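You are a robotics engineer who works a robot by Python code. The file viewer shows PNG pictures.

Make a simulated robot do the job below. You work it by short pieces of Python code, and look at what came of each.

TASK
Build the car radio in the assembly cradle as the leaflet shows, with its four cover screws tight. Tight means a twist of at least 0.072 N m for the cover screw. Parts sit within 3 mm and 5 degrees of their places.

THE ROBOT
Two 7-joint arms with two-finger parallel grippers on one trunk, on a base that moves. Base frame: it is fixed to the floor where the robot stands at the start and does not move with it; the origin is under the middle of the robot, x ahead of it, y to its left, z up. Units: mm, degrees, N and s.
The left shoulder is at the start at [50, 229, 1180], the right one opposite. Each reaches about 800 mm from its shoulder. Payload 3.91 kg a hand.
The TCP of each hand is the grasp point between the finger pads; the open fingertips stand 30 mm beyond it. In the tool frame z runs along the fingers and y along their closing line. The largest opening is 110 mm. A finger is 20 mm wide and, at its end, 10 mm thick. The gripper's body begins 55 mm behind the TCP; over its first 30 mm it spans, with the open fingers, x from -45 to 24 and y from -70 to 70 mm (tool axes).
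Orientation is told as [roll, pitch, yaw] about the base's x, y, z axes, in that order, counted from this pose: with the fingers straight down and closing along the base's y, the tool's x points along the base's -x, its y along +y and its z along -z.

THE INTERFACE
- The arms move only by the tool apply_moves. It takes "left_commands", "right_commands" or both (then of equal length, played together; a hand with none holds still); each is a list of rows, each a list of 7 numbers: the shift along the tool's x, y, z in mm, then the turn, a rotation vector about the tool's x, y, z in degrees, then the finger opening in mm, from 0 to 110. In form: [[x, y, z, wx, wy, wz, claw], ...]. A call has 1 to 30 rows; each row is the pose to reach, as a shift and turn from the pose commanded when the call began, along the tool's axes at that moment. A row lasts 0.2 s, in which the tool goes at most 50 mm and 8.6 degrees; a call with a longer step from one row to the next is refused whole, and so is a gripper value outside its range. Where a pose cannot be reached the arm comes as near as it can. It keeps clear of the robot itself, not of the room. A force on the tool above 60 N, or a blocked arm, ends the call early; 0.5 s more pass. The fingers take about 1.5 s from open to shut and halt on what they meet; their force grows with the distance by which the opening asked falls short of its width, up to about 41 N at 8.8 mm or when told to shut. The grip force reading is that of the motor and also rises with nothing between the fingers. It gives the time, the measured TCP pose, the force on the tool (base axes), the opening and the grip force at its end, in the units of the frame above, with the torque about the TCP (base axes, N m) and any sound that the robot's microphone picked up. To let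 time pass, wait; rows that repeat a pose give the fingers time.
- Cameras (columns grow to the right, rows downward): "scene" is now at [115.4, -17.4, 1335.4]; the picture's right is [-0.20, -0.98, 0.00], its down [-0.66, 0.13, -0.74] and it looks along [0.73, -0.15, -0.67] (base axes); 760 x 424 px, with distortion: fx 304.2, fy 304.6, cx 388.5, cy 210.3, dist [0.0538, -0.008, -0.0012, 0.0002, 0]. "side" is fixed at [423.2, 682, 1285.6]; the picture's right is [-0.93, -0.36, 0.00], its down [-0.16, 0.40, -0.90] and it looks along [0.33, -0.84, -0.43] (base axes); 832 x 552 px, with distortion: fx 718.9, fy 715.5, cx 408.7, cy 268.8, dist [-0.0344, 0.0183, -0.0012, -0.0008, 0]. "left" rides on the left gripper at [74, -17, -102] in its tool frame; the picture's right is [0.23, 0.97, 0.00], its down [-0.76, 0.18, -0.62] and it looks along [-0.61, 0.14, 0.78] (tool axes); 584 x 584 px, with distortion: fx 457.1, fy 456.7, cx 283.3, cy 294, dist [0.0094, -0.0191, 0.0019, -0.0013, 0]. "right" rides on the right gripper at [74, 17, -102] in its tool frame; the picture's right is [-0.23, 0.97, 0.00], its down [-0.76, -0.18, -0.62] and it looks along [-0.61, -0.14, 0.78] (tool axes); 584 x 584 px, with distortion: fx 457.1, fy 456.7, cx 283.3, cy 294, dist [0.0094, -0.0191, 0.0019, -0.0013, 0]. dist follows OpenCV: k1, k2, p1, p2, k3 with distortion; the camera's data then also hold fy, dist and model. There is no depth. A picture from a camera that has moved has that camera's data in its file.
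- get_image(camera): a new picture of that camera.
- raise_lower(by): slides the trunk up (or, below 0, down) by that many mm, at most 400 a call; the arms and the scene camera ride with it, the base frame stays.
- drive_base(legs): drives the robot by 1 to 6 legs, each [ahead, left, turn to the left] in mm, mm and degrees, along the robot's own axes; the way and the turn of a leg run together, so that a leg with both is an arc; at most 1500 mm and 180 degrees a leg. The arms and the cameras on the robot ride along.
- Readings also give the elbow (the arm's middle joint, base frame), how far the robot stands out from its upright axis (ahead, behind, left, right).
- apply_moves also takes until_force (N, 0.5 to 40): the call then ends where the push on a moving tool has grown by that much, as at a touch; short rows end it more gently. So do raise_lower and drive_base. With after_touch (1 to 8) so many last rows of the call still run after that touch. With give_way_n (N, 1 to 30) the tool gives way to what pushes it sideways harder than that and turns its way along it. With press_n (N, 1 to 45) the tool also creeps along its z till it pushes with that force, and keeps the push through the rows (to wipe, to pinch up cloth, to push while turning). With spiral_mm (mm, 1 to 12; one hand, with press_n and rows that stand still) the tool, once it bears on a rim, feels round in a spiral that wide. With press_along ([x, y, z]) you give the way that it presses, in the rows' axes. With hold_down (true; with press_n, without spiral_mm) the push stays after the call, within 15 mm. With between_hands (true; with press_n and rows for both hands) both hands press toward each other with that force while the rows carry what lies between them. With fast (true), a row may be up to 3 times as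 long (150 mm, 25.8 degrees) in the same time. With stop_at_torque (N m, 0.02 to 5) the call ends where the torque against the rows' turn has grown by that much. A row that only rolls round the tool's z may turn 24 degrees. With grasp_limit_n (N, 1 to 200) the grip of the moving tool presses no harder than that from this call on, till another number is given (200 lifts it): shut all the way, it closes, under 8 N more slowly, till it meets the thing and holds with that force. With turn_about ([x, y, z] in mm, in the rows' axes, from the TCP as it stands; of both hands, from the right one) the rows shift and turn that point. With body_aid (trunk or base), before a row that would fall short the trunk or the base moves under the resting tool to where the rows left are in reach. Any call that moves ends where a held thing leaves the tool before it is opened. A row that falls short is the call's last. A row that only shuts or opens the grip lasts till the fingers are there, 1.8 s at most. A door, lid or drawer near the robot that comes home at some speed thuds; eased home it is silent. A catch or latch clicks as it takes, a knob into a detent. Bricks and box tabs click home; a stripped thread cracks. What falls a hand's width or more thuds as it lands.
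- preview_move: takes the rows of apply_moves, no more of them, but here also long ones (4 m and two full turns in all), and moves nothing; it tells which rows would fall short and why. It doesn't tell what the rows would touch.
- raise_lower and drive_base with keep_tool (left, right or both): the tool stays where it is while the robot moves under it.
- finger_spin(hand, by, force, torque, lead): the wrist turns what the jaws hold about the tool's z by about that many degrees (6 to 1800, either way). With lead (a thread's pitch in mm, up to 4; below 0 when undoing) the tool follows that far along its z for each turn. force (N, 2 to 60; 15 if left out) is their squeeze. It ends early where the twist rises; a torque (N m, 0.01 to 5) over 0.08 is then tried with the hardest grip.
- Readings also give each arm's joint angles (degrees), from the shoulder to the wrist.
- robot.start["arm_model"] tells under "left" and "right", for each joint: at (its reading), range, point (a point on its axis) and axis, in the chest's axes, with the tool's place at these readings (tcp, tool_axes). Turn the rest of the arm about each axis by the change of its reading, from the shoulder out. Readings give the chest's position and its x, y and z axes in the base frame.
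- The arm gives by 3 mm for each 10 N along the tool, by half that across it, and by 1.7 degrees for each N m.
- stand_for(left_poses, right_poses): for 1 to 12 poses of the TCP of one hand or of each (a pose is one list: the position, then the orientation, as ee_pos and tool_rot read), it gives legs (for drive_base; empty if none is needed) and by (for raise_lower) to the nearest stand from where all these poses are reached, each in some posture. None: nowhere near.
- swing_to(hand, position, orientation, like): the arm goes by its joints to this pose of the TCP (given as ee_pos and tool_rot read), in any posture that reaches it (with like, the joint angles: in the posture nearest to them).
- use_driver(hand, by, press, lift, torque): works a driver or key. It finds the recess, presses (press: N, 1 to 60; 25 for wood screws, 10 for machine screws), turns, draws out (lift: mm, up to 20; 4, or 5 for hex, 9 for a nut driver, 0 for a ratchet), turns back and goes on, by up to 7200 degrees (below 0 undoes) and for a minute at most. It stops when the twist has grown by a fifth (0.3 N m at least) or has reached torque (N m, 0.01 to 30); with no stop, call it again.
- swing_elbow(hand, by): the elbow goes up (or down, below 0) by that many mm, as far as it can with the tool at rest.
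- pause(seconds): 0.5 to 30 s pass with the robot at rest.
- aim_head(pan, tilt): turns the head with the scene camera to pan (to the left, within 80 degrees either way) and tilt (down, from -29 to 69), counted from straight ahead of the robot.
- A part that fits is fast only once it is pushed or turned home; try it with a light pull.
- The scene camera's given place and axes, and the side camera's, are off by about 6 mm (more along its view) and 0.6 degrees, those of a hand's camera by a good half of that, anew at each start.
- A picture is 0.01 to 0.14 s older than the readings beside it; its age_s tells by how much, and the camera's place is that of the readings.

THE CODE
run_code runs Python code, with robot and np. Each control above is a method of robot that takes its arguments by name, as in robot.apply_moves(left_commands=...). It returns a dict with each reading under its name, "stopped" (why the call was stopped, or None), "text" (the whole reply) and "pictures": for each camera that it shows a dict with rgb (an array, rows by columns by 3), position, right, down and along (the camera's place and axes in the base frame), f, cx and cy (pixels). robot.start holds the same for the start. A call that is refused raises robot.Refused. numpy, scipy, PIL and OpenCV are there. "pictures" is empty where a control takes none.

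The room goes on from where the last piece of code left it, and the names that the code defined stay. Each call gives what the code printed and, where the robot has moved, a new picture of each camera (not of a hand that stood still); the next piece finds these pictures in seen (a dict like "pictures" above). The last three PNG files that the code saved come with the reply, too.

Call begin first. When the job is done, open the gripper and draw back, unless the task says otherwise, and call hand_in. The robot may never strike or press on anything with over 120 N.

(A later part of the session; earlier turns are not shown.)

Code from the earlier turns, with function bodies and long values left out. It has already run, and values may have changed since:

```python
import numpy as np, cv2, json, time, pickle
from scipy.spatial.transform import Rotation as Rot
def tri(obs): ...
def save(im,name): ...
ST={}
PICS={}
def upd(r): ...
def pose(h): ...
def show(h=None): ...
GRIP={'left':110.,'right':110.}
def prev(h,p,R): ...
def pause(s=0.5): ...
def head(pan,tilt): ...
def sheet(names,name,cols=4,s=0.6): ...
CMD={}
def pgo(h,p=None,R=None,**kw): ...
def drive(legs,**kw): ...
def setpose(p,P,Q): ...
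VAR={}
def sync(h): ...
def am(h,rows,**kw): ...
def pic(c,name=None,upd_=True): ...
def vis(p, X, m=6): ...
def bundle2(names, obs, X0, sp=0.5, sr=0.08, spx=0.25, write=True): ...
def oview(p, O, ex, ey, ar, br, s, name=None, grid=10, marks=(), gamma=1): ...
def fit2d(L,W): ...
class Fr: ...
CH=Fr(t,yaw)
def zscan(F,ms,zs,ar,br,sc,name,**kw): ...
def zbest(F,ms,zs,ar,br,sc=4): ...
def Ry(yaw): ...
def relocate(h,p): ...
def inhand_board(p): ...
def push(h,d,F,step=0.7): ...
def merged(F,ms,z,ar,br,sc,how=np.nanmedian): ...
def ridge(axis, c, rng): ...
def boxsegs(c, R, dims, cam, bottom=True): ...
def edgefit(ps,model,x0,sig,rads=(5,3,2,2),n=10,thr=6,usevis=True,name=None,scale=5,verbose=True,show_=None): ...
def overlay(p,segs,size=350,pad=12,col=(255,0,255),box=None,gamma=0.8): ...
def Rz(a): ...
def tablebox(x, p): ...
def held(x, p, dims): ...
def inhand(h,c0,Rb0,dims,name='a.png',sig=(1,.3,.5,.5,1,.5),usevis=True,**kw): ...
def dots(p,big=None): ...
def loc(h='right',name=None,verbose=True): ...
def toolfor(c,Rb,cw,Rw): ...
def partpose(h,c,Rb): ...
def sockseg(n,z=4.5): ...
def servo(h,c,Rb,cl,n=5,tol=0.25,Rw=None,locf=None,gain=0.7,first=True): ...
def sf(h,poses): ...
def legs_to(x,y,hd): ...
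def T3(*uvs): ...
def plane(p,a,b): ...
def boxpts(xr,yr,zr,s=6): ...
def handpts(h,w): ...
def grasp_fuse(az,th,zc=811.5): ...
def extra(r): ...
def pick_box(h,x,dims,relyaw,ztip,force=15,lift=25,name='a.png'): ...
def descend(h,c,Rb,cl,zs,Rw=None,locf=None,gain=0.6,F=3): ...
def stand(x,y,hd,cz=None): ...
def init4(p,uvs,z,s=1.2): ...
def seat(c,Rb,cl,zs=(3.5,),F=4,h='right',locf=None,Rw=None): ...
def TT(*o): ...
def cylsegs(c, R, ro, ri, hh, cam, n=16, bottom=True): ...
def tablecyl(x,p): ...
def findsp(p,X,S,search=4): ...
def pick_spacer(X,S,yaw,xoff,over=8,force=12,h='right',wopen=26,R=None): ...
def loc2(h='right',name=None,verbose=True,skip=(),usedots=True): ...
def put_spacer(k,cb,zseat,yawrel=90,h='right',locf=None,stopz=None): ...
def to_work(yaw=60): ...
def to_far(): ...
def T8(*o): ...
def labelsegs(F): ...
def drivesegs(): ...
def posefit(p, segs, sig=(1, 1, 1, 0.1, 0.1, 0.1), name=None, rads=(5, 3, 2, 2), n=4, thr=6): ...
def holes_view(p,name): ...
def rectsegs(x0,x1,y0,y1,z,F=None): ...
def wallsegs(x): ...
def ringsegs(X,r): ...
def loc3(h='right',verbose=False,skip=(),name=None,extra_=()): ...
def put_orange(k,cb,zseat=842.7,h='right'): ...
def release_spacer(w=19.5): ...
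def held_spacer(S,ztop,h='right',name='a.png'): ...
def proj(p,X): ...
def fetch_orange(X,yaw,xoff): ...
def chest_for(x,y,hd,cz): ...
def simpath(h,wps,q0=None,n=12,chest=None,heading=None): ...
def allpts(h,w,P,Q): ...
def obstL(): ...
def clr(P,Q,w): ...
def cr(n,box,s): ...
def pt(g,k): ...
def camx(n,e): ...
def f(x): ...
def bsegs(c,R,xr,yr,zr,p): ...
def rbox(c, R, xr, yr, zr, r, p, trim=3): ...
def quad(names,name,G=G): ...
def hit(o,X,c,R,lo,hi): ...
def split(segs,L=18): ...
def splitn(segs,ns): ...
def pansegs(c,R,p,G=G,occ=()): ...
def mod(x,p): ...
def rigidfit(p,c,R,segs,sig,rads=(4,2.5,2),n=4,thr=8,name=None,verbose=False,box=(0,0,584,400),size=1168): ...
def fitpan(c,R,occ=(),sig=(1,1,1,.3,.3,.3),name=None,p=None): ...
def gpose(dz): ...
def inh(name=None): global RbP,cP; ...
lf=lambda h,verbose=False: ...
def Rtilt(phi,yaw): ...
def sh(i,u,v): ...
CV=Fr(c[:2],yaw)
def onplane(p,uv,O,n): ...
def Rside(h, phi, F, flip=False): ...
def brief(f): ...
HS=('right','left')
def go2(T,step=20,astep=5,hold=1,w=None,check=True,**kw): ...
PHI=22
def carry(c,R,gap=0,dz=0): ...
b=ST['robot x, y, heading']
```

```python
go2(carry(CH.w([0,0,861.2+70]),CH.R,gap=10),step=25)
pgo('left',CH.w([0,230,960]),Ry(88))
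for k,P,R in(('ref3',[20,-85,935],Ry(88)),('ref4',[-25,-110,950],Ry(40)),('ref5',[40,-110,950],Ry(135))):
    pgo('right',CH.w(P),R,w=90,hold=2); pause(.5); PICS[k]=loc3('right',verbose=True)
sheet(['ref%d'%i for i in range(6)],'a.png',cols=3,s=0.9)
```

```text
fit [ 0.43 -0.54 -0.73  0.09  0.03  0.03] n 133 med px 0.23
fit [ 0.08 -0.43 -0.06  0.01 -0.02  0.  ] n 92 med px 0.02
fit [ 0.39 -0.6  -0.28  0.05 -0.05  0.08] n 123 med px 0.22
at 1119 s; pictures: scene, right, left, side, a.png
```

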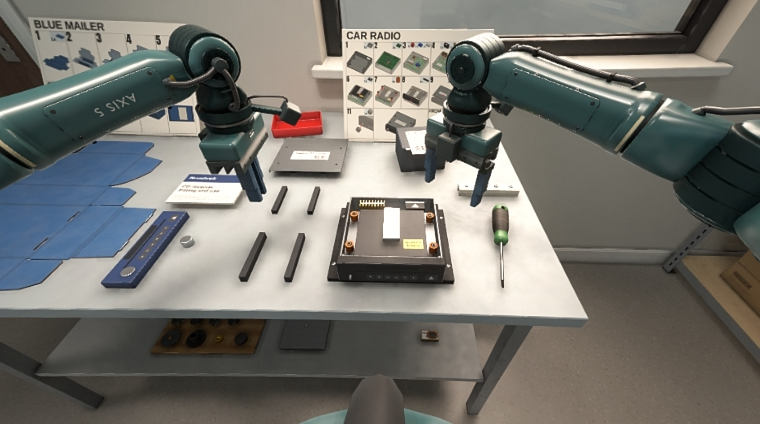

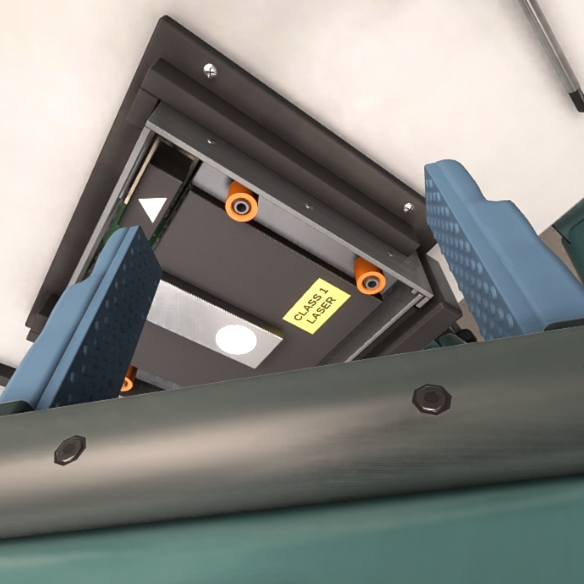

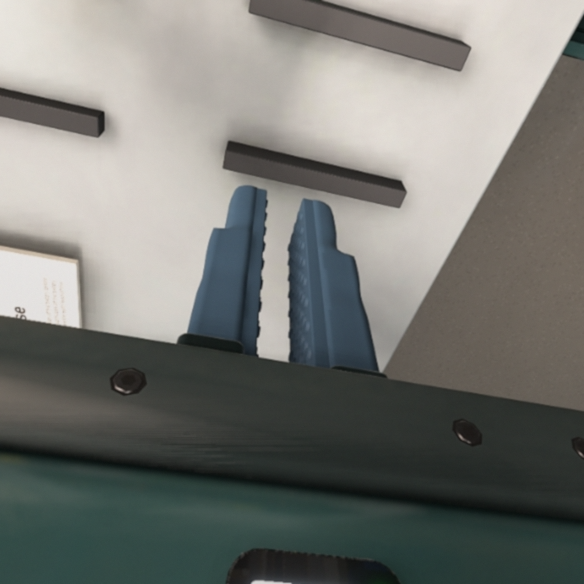

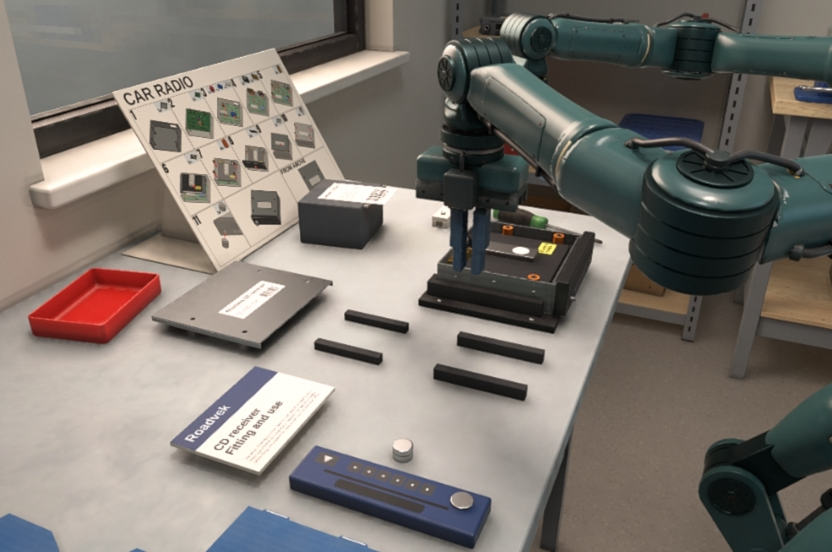

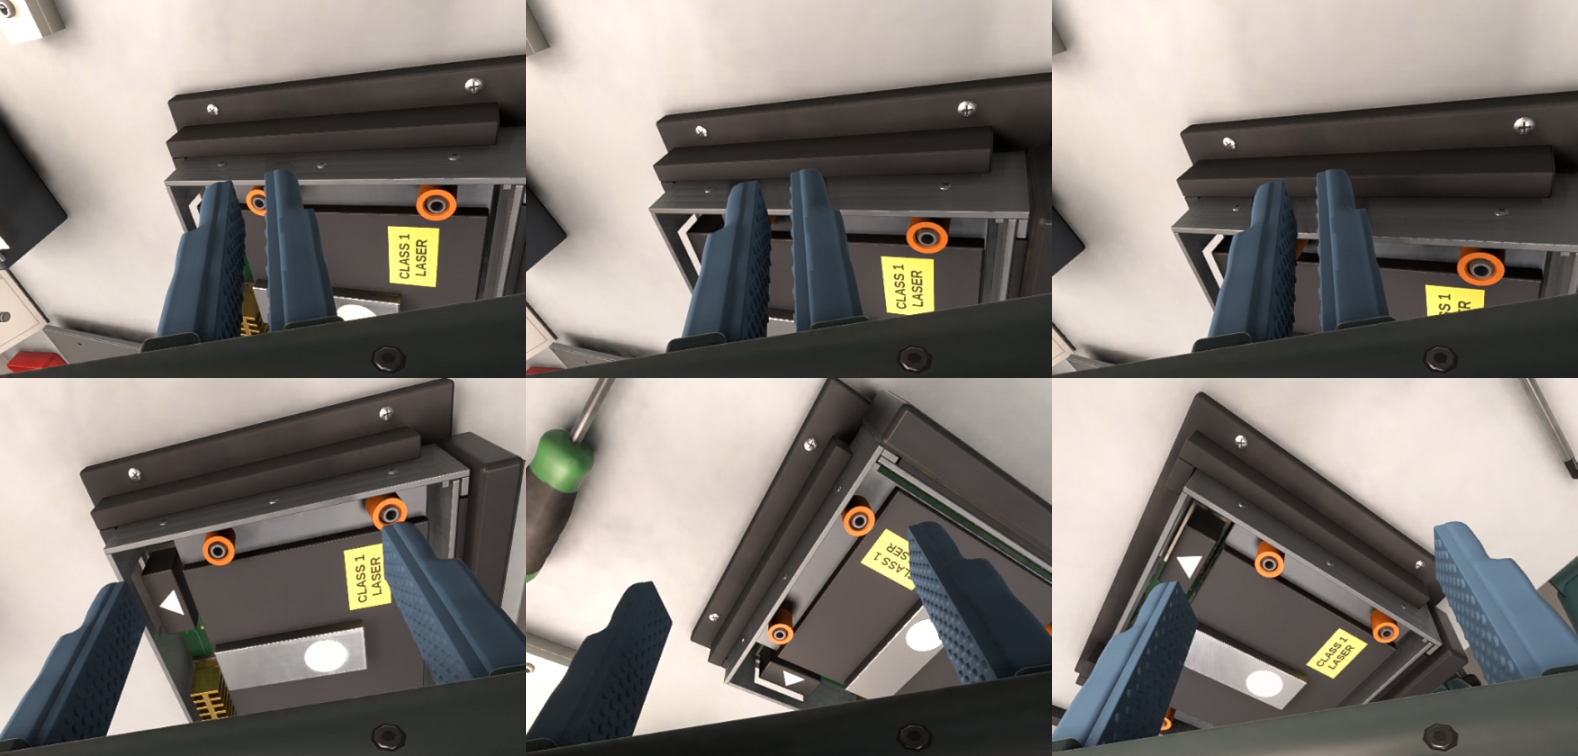

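```python
def sh(i,u,v): return (PICS['ref%d'%i],np.array([(u-526*(i%3))/0.9,(v-378*(i//3))/0.9]))
F={'scrR':[sh(0,212,110),sh(1,701,131),sh(2,1229,143),sh(3,134,473),sh(4,713,617),sh(5,1241,441)],
   'scrF':[sh(0,474,86),sh(1,966,108),sh(2,1524,125),sh(3,386,413),sh(4,810,444),sh(5,1420,564)],
   'plateRtop':[sh(0,168,100),sh(1,656,122),sh(2,1180,134),sh(3,80,473),sh(4,692,636)],
   'plateRbot':[sh(0,177,94),sh(1,666,115),sh(2,1192,124),sh(3,90,466),sh(5,1202,392)],
   'blockRtop':[sh(0,167,143),sh(1,653,167),sh(2,1177,180),sh(3,92,511),sh(4,708,660)],
   'blockFtop':[sh(0,499,121),sh(1,992,149),sh(2,1554,171),sh(3,421,438)],
   'wsR':[sh(0,221,164),sh(1,708,190),sh(2,1236,209),sh(3,163,524),sh(5,1241,505)],
   'wsF':[sh(0,454,157),sh(1,945,187),sh(2,1501,212),sh(3,391,472),sh(5,1404,607)]}
for k,o in F.items(): X,e=tri(o); print(k,CH.l(X).round(1),e)
```

```text
scrR [  80.  -107.6  813. ] [0.9, 0.3, 0.8, 1.0, 0.5, 0.1]
scrF [ -50.2 -107.2  812.6] [1.3, 0.6, 0.3, 0.3, 0.3, 0.8]
plateRtop [ 108.7 -113.9  810.4] [1.2, 1.3, 2.4, 0.9, 3.3]
plateRbot [ 107.6 -114.4  801.7] [0.6, 1.2, 0.4, 2.7, 1.5]
blockRtop [ 99.8 -99.9 836.2] [1.0, 1.1, 0.8, 1.4, 0.6]
blockFtop [-60.5 -98.4 832. ] [1.1, 0.4, 1.6, 2.3]
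wsR [ 65.6 -88.7 842.7] [0.7, 0.3, 0.7, 0.6, 0.3]
wsF [-45.  -89.4 843.6] [0.5, 0.4, 0.8, 1.3, 0.6]
at 1119 s; pictures: none, as the robot has not moved
```

```python
def crad(x,p=None):
    s=[(CH.w([a,x[0]+x[1]*a/100,801]),CH.w([a+30,x[0]+x[1]*(a+30)/100,801]),True) for a in np.arange(-75,100,30.)]
    s+=[(CH.w([x[2],-112,810]),CH.w([x[2],-103,810]),True),(CH.w([x[3],-98,835]),CH.w([x[3],-91,835]),True)]
    for k in(0,1): s+=ringsegs(CH.w([x[4+3*k],x[5+3*k],x[6+3*k]]),x[10])
    return s
x0=[-114.4,0,108.7,99.8,80,-107.6,811.5,-50.2,-107.2,811.5,3.5]
xc=edgefit([PICS['ref%d'%i] for i in(0,1,2,3)],crad,x0,[1,.5,1,1,1,1,1,1,1,1,.5],rads=(4,2.5,2),n=4,thr=12)
SEG1=crad(xc); WT=[(CH.w([a,-88.9,859.2]),CH.w([a+20,-88.9,859.2]),True) for a in np.arange(-70,85,20.)]
def loc4(h='right',sg=None,name=None,p=None,verbose=False):
    live=p is None; p=pic(h) if live else p; sg=SEG1 if sg is None else sg; P,Q=p['tcp'],p['R']
    A=np.array([s[0] for s in sg])-P; B=np.array([s[1] for s in sg])-P
    def mod(x,pp):
        Rr=Rot.from_rotvec(x[3:],degrees=True).as_matrix(); return [(a,b,True) for a,b in zip(P+x[:3]+A@Rr.T,P+x[:3]+B@Rr.T)]
    x=edgefit([p],mod,np.zeros(6),(.8,.8,.6,.1,.1,.1),n=4,rads=(5,3,2),verbose=verbose,thr=12)
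    Rr=Rot.from_rotvec(x[3:],degrees=True).as_matrix(); q=setpose(p,P-Rr.T@x[:3],Rr.T@Q)
    if live: relocate(h,q)
    if name: save(overlay(q,sg,size=1168,box=(0,0,584,400)),name)
    return q
for i in range(6): loc4(p=PICS['ref%d'%i],verbose=True,name='a.png' if i==2 else None)
```

```text
fit [-114.29   -0.05  110.56  101.71   80.78 -107.27  811.91  -49.79 -107.42  812.84    2.83] n 329 med px 0.29
fit [-0.08 -0.    0.04  0.01 -0.01  0.05] n 70 med px 0.24
fit [ 0.09  0.08 -0.07 -0.01 -0.01 -0.  ] n 75 med px 0.25
fit [ 0.09  0.21 -0.16  0.   -0.   -0.04] n 83 med px 0.28
fit [ 0.18 -0.08 -0.01 -0.04  0.04 -0.06] n 88 med px 0.38
fit [ 0.05  0.02  0.1  -0.01  0.   -0.06] n 48 med px 0.21
fit [-0.61  0.13 -0.07 -0.01  0.02  0.05] n 49 med px 0.22
at 1119 s; pictures: a.png
```

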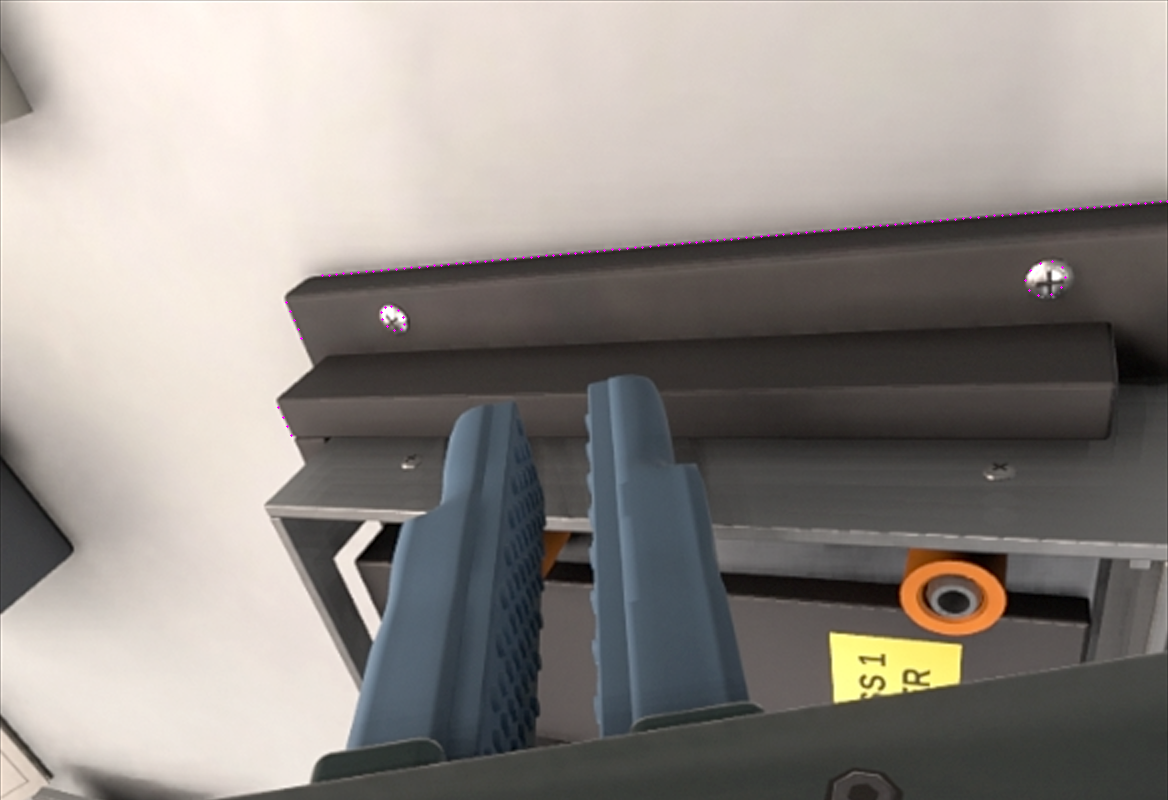

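```python
go2(carry(CH.w([0,0,861.2+90]),CH.R,gap=25),step=25,w=10)
drive([[0,220,0]]); stand(232,-12,-2.2,1075); head(0,33)
for dz in(60,0):
    T=carry(CV.w([0,0,824.2+dz]),CV.R,gap=8)
    for h in HS: print(dz,h,prev(h,*T[h]),simpath(h,[pose(h),T[h]]))
```

```text
base [232.5, -12.7, -1.8] chest [232.3, -14.2, 1077.1]
60 right every row is in reach (array([ 86.,   7., -78.,  39.,  67., -75., -58.]), np.float64(0.0), 26, array([ 584., -274., 1058.]))
60 left every row is in reach (array([  86.,    6.,  -78.,   37., -113.,   75.,  -59.]), np.float64(0.0), 26, array([ 600.,  215., 1059.]))
0 right every row is in reach (array([ 80.,   6., -79.,  36.,  65., -69., -58.]), np.float64(0.0), 27, array([ 581., -269., 1030.]))
0 left every row is in reach (array([  81.,    5.,  -79.,   34., -115.,   69.,  -59.]), np.float64(0.0), 27, array([ 597.,  209., 1030.]))
at 1128 s; pictures: scene, right, left, side
```

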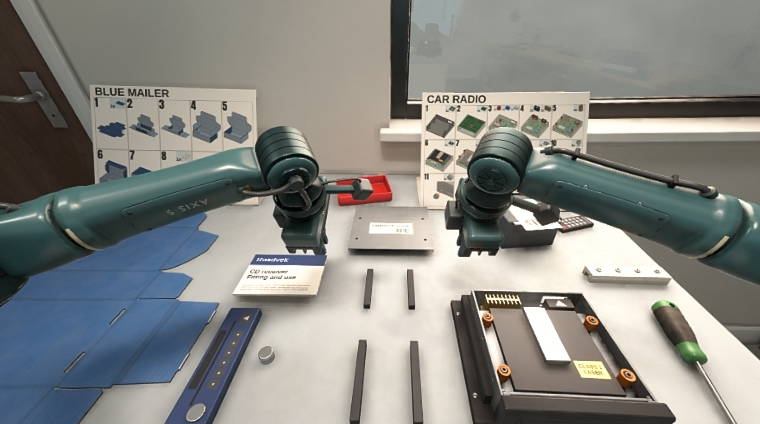

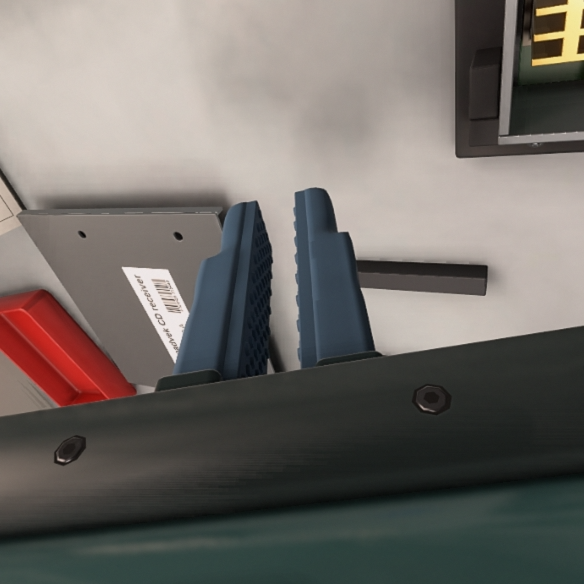

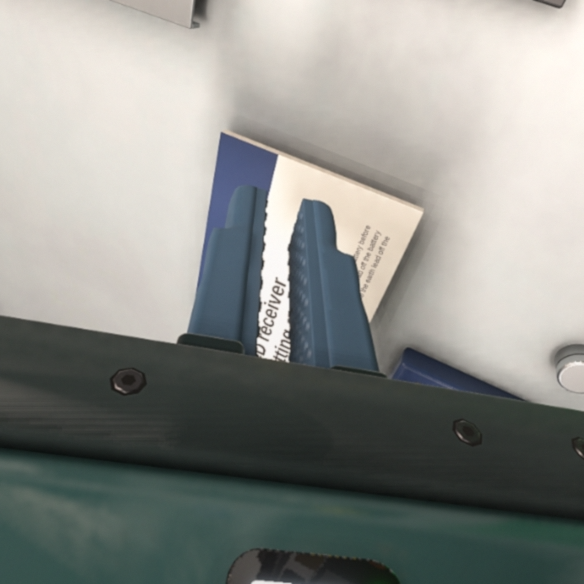

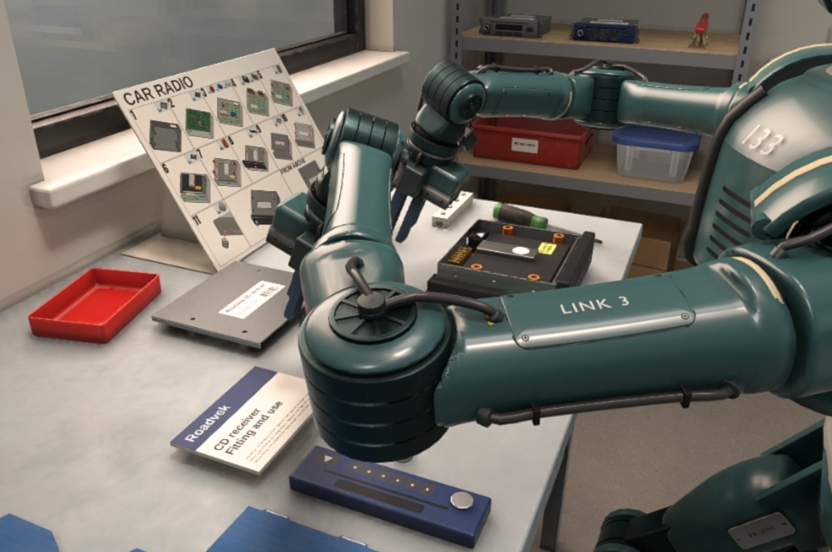

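```python
go2(carry(CV.w([0,0,824.2+55]),CV.R,gap=8),step=25)
go2(carry(CV.w([0,0,824.2+20]),CV.R,gap=8),step=8,hold=2)
def covsegs(c,R,g=(-91.7,-9.3,95.2,-72,3.0)):
    y,zb,xr,xf,r=g; w=lambda *a:c+R@np.array(a,float); s=[]
    for a in np.arange(-70,90,20.): s+=[(w(a,y,zb),w(a+20,y,zb),True),(w(a,y,0),w(a+20,y,0),True)]
    s+=[(w(xr,b,0),w(xr,b+15,0),True) for b in np.arange(-90,-10,15.)]+[(w(xr,y,-.5),w(xr,y,zb+.5),True)]
    s+=[(w(xf,b,0),w(xf,b+15,0),True) for b in np.arange(-90,-40,15.)]
    for hx in(-40,40):
        an=np.linspace(0,2*np.pi,11); s+=[(w(hx+r*np.cos(a),-76+r*np.sin(a),0),w(hx+r*np.cos(b),-76+r*np.sin(b),0),True) for a,b in zip(an[:-1],an[1:])]
    return s
p=pic('right','cv6'); cC,RC=rigidfit(p,CV.w([0,0,824.2]),CV.R,covsegs(CV.w([0,0,824.2]),CV.R),(1,1,.6,.1,.1,.2),rads=(6,3,2),name='a.png',verbose=True)
show('right'); show('left')
```

```text
fit [-0.81  0.73 -0.78 -0.02 -0.04  0.04] n 79 med px 0.5
right pos [925.8, -148.2, 858.6] rot [-22.2, -0.2, 87.8] F [1.0, -0.1, 0.2] T [0.0, 0.0, -0.02] w 10.4 gf 0.1 q [81.4, 7.2, -76.9, 39.1, 63.4, -71.9, -56.9]
left pos [935.9, 71.0, 857.9] rot [-21.9, -0.2, 87.9] F [-0.3, -0.1, 0.9] T [-0.04, 0.0, -0.01] w 10.3 gf 0.0 q [82.5, 5.4, -79.3, 35.7, -113.8, 70.8, -58.8]
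at 1133 s; pictures: scene, right, left, side, a.png
```

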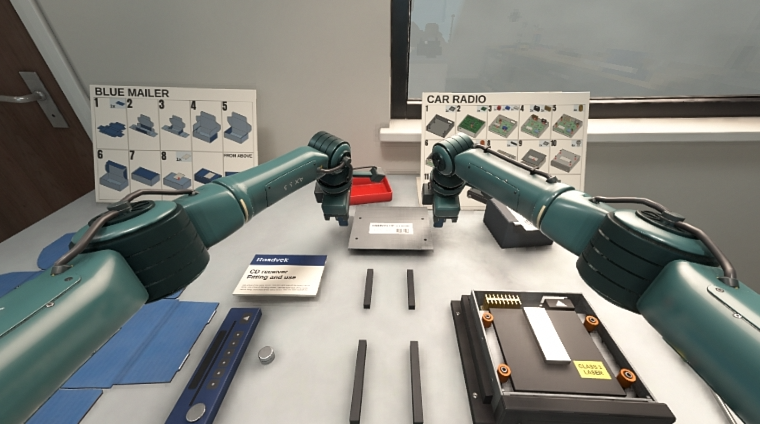

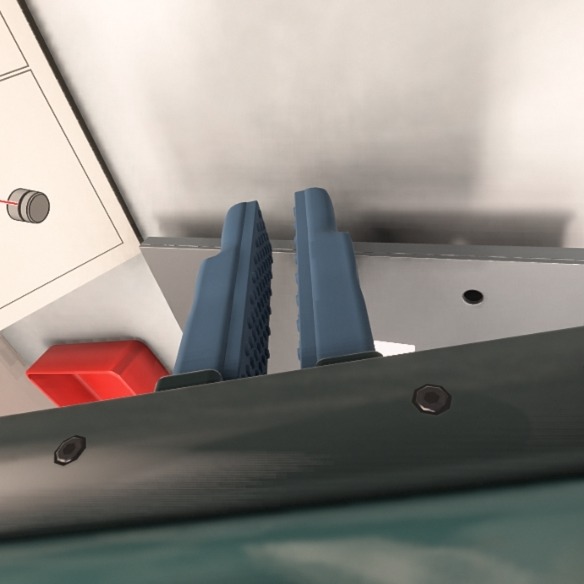

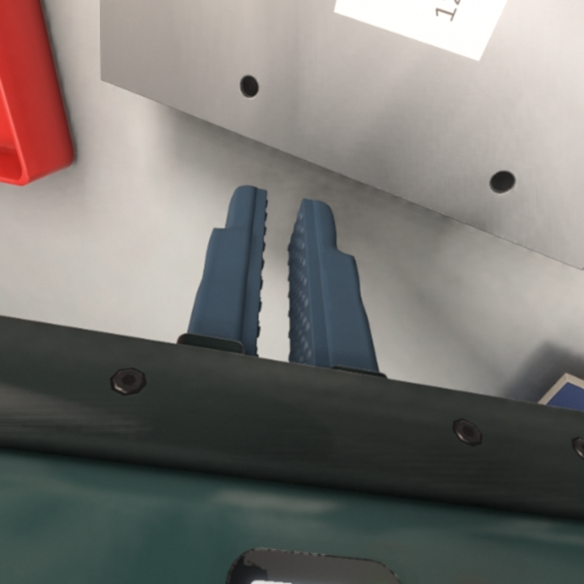

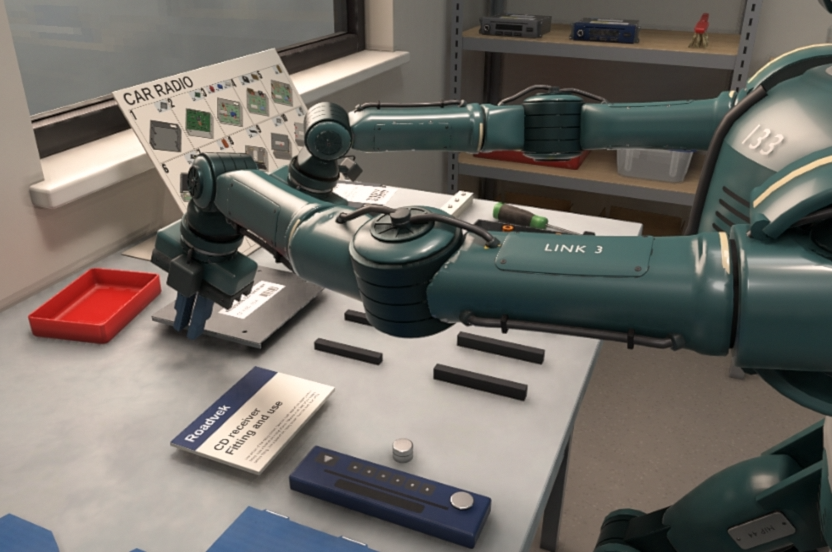

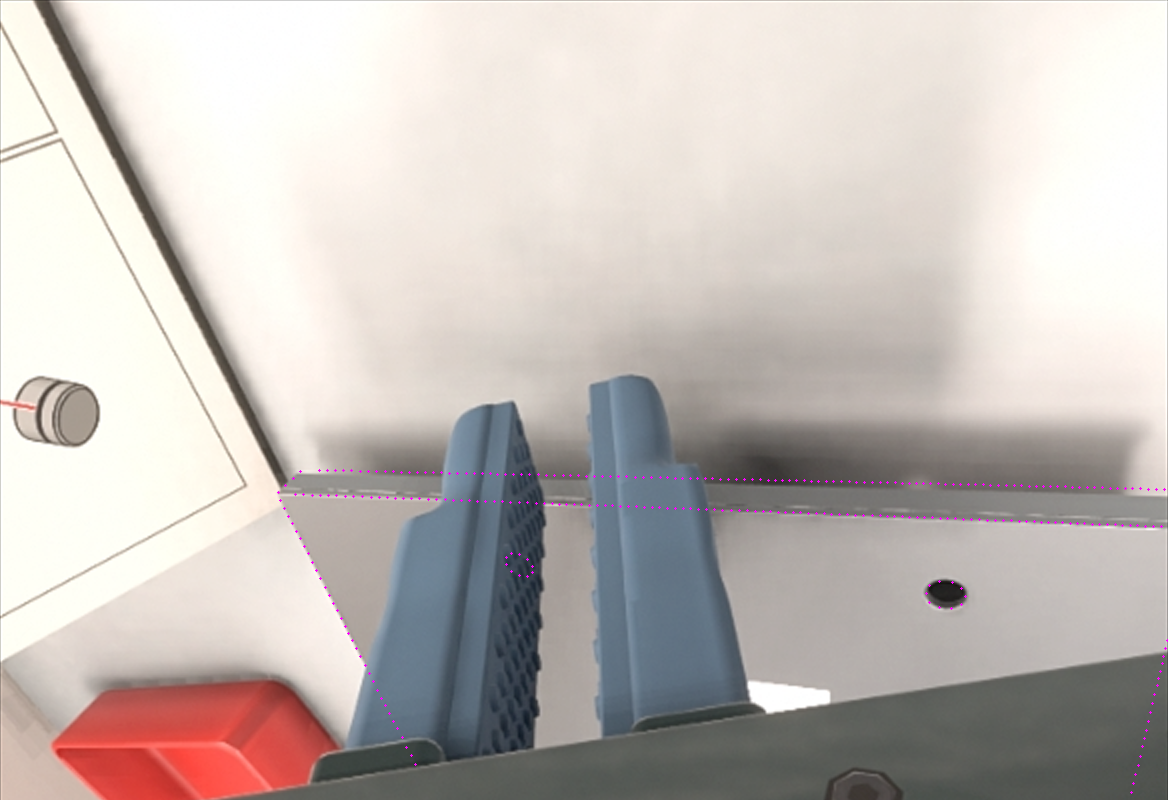

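```python
cC=CV.w([-0.4,0.3,824.0]); RC=CV.R
r=go2(carry(cC,RC,gap=7),step=4,hold=1,until_force=5)
if not r['stopped']:
    r=go2(carry(cC,RC,gap=1.2),step=1.5,hold=2,until_force=4); show('right'); show('left')
    rows={h+'_commands':[[0,0,0,0,0,0,GRIP[h]]]*8 for h in HS}
    r=robot.apply_moves(**rows,between_hands=True,press_n=15); upd(r); extra(r); CMD.clear()
    print(r['text'])
    p=pic('right','cv7'); c2,R2=rigidfit(p,cC,RC,covsegs(cC,RC,(-91.7,-8.7,95.2,-72,3.0)),(1,1,.6,.1,.1,.2),rads=(6,3,2),name='a.png',verbose=True)
```

```text
right pos [926.4, -141.5, 838.4] rot [-22.2, 0.4, 87.7] F [0.1, -0.4, 0.5] T [0.0, -0.02, 0.0] w 10.4 gf 0.0 q [79.8, 5.1, -77.2, 36.0, 62.3, -69.8, -57.4]
left pos [934.2, 64.0, 838.8] rot [-21.9, -0.2, 87.9] F [0.5, -0.6, -0.2] T [0.0, 0.01, -0.01] w 10.3 gf 0.0 q [80.9, 3.6, -79.9, 33.5, -114.3, 68.6, -58.6]
clock: 1137.6
left_ee_pos: [935.3, 62.0, 838.0]
left_tool_rot: [-21.9, -1.2, 88.4]
left_ft_force: [-0.4, 14.8, 0.6]
left_mean force: [-0.04, 12.63, 0.89]
left_wrist_torque: [0.2, 0.0, -0.01]
left_width: 10.3
left_gripper_force: 0.0
left_joint angles: [81.1, 2.1, -80.3, 31.2, -114.8, 68.8, -58.7]
left_elbow: [595.3, 193.5, 1030.9]
right_ee_pos: [928.0, -140.0, 838.8]
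right_tool_rot: [-22.1, 1.3, 87.0]
right_ft_force: [-0.9, -15.7, 1.4]
right_mean force: [-1.0, -12.37, 1.37]
right_wrist_torque: [-0.21, 0.01, 0.01]
right_width: 10.3
right_gripper_force: 0.0
right_joint angles: [80.1, 3.4, -77.3, 33.5, 61.5, -70.1, -57.5]
right_elbow: [582.6, -254.4, 1028.6]
left joints allow a turn about the tool's z of: [110.0, -230.0]
right joints allow a turn about the tool's z of: [240.0, -110.0]
trunk travel left (down, up): [-295.0, 208.0]
robot x, y, heading: [232.5, -12.7, -1.8]
stands out: [732.0, 295.0, 295.0, 296.0]
chest position: [232.0, -14.2, 1077.1]
chest axes: [[0.9995, -0.0317, 0.0004], [0.0317, 0.9995, 0.0], [-0.0004, 0.0, 1.0]]
head pan, tilt: [0.1, 33.0]
stops so far: 1
fit [ 1.47  0.91 -0.04 -0.   -0.19 -0.09] n 93 med px 0.62
at 1138 s; pictures: scene, right, left, side, a.png
```

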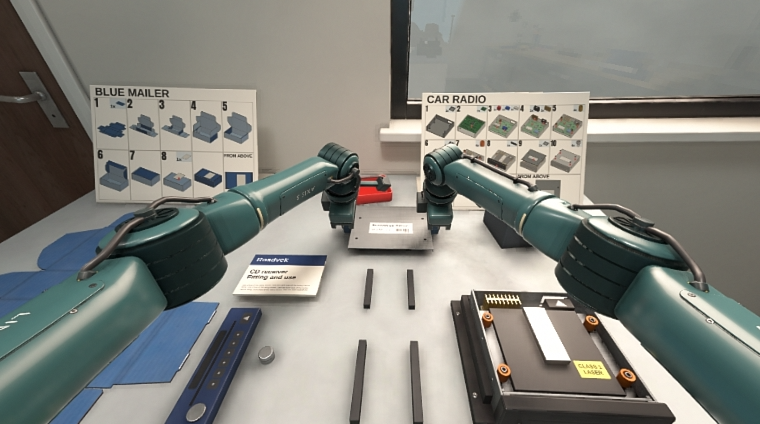

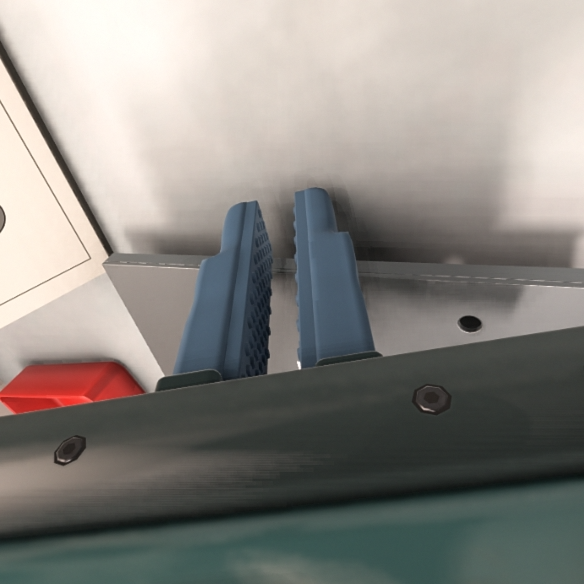

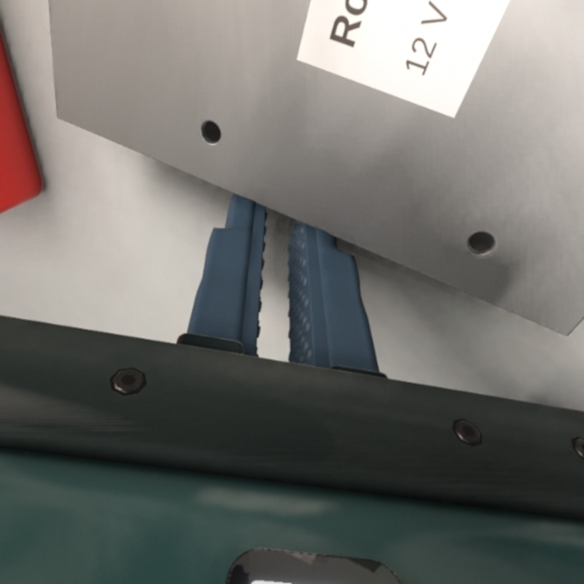

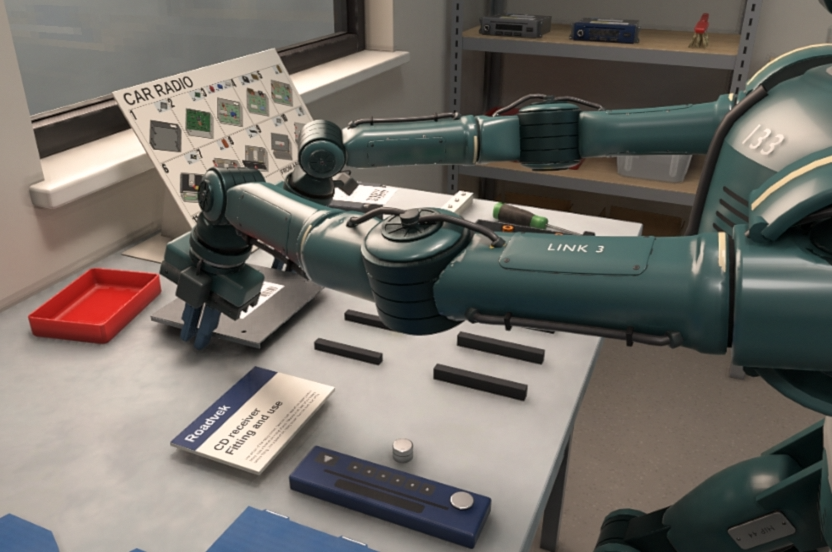

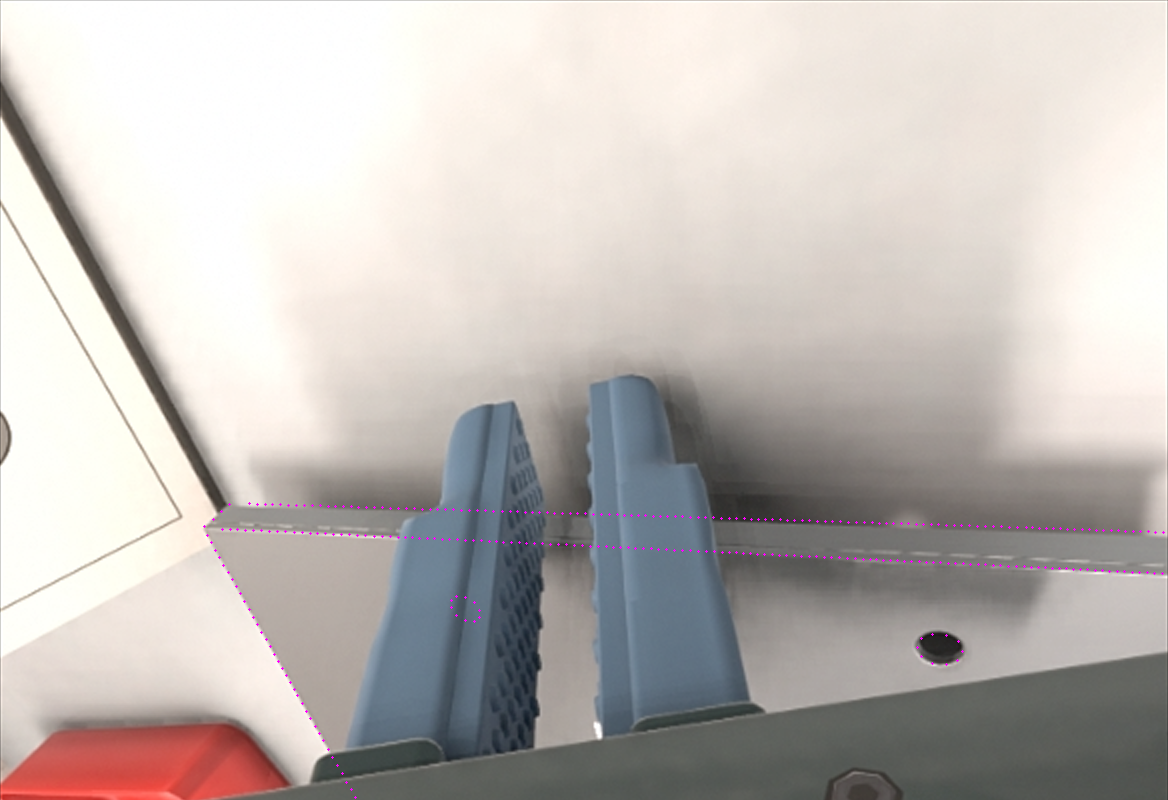

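```python
QC={h:RC@Rtilt(PHI,90) for h in HS}; SQ=16
def mv2(d=(0,0,0),rv=(0,0,0),c=None,step=10,hold=2,sq=True,**kw):
    d=np.array(d,float); rv=np.array(rv,float); n=int(max(1,np.ceil(np.linalg.norm(d)/step),np.ceil(np.linalg.norm(rv)/0.6))); assert n+hold<=30
    Pm={h:pose(h)[0] for h in HS}; c=(Pm['right']+Pm['left'])/2 if c is None else np.array(c); rows={}
    for h in HS:
        L=[]
        for t in list(np.arange(1,n+1)/n)+[1.]*hold:
            Rr=Rot.from_rotvec(rv*t,degrees=True).as_matrix(); L.append([float(v) for v in np.r_[QC[h].T@(d*t+(Rr-np.eye(3))@(Pm[h]-c)),QC[h].T@rv*t,GRIP[h]]])
        rows[h+'_commands']=L
    t=robot.preview_move(**rows)['text']
    if 'short' in t: print('PREVIEW',t); raise RuntimeError('preview')
    if sq: kw.update(between_hands=True,press_n=SQ)
    r=robot.apply_moves(**rows,**kw); upd(r); extra(r); CMD.clear()
    if not r['stopped']:
        for h in HS: QC[h]=Rot.from_rotvec(rv,degrees=True).as_matrix()@QC[h]
    print('  R',ST['right_ee_pos'],ST['right_ft_force'],ST['right_wrist_torque'],' L',ST['left_ee_pos'],ST['left_ft_force'],ST['left_wrist_torque'])
    return r
pause(1.5); F0={h:np.array(ST[h+'_mean force']) for h in HS}; print(F0)
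pL0=pic('left')
mv2([0,0,6],step=1.5); pause(1.5); print({h:np.array(ST[h+'_mean force']) for h in HS})
p1=pic('right'); pL1=pic('left')
def blendim(a,b): return np.dstack([a['rgb'].mean(2),b['rgb'].mean(2),b['rgb'].mean(2)]).astype(np.uint8)[:400]
save(np.hstack([blendim(PICS['cv7'],p1),blendim(pL0,pL1)]),'a.png')
```

```text
{'right': array([ -0.85, -15.47,   1.66]), 'left': array([-0.34, 14.69,  1.02])}
  R [927.2, -141.0, 841.4] [0.0, -15.9, -1.0] [-0.28, 0.0, 0.0]  L [935.5, 61.8, 843.1] [0.6, 16.2, -0.7] [0.27, -0.02, -0.04]
{'right': array([ -0.71, -16.22,  -0.85]), 'left': array([ 0.6 , 16.31, -0.69])}
at 1142 s; pictures: scene, right, left, side, a.png
```

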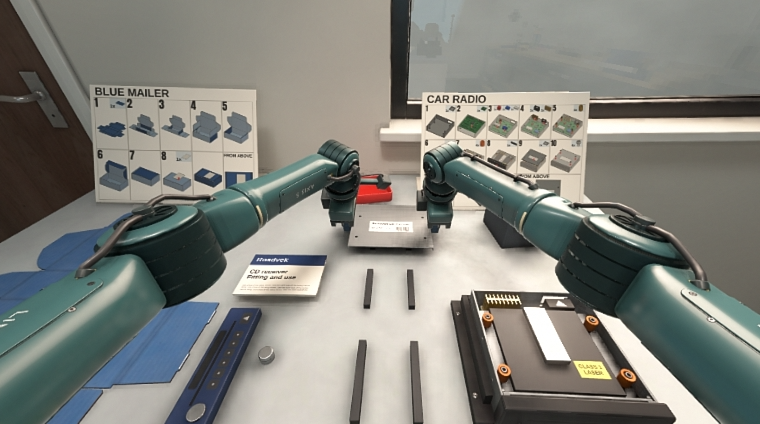

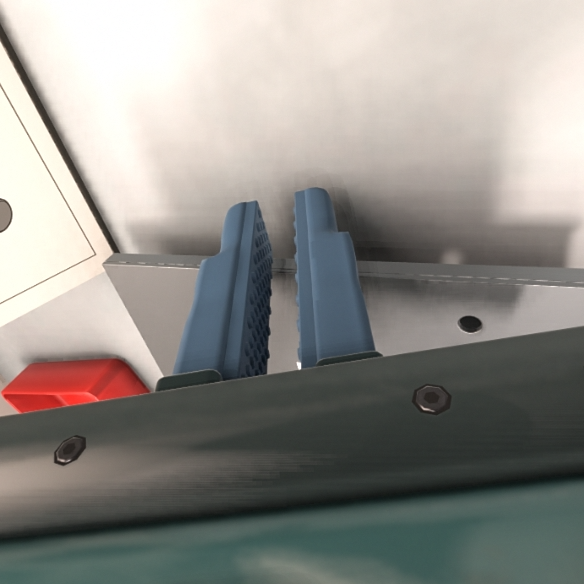

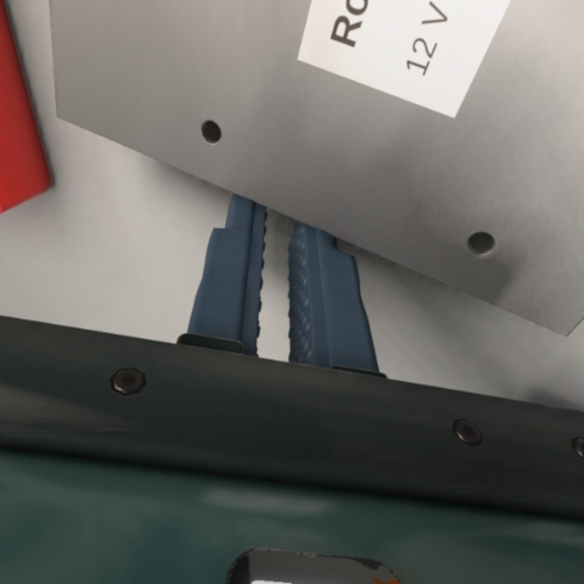

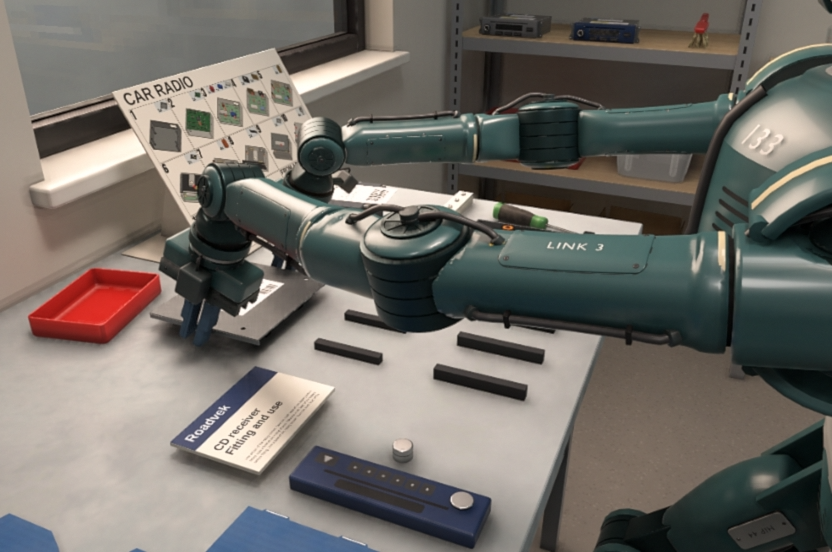

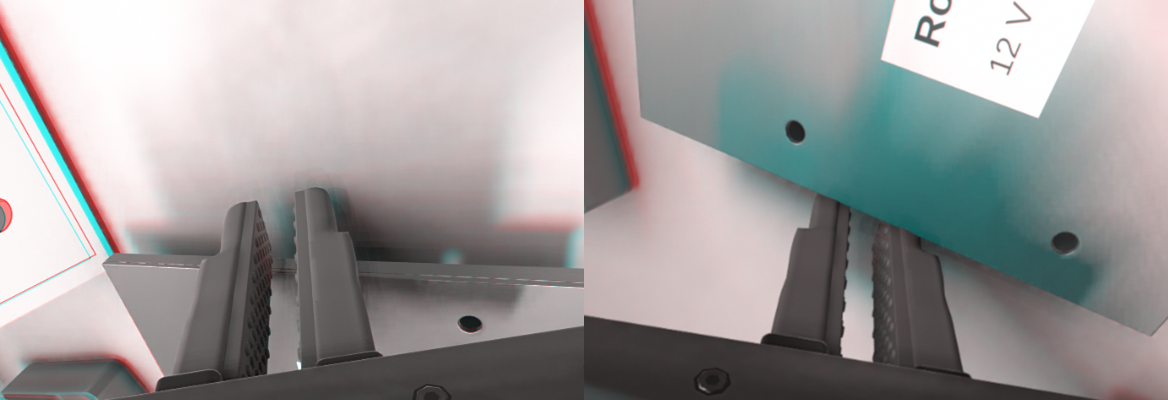

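```python
mv2([0,0,25],step=4); mv2([-30,0,60],step=8); mv2([-135,0,0],step=10)
p2=pic('right'); pL2=pic('left'); save(np.hstack([blendim(PICS['cv7'],p2),blendim(pL0,pL2)]),'a.png'); show('right'); show('left')
```

```text
R [928.6, -139.7, 865.7] [-0.1, -16.8, -2.0] [-0.25, 0.01, 0.05]  L [934.9, 61.5, 866.9] [0.8, 16.3, -0.9] [0.27, 0.02, -0.02]
  R [897.0, -140.0, 926.5] [-0.6, -16.1, -0.3] [-0.26, -0.02, -0.01]  L [906.3, 60.9, 927.8] [0.0, 16.2, -0.4] [0.27, 0.03, -0.02]
  R [763.2, -140.2, 928.1] [-0.7, -15.6, -0.8] [-0.26, 0.01, 0.0]  L [770.6, 61.3, 927.7] [0.7, 15.0, -0.1] [0.28, 0.0, -0.04]
right pos [763.2, -140.2, 928.1] rot [-22.1, 1.4, 87.1] F [-0.7, -15.6, -0.8] T [-0.26, 0.01, 0.0] w 10.4 gf 0.4 q [80.1, 29.1, -72.3, 97.7, 61.9, -95.7, -26.4]
left pos [770.6, 61.3, 927.7] rot [-21.9, -1.1, 88.3] F [0.7, 15.0, -0.1] T [0.28, 0.0, -0.04] w 10.3 gf 0.3 q [85.7, 27.7, -79.6, 95.8, -113.6, 91.1, -24.3]
at 1150 s; pictures: scene, right, left, side, a.png
```

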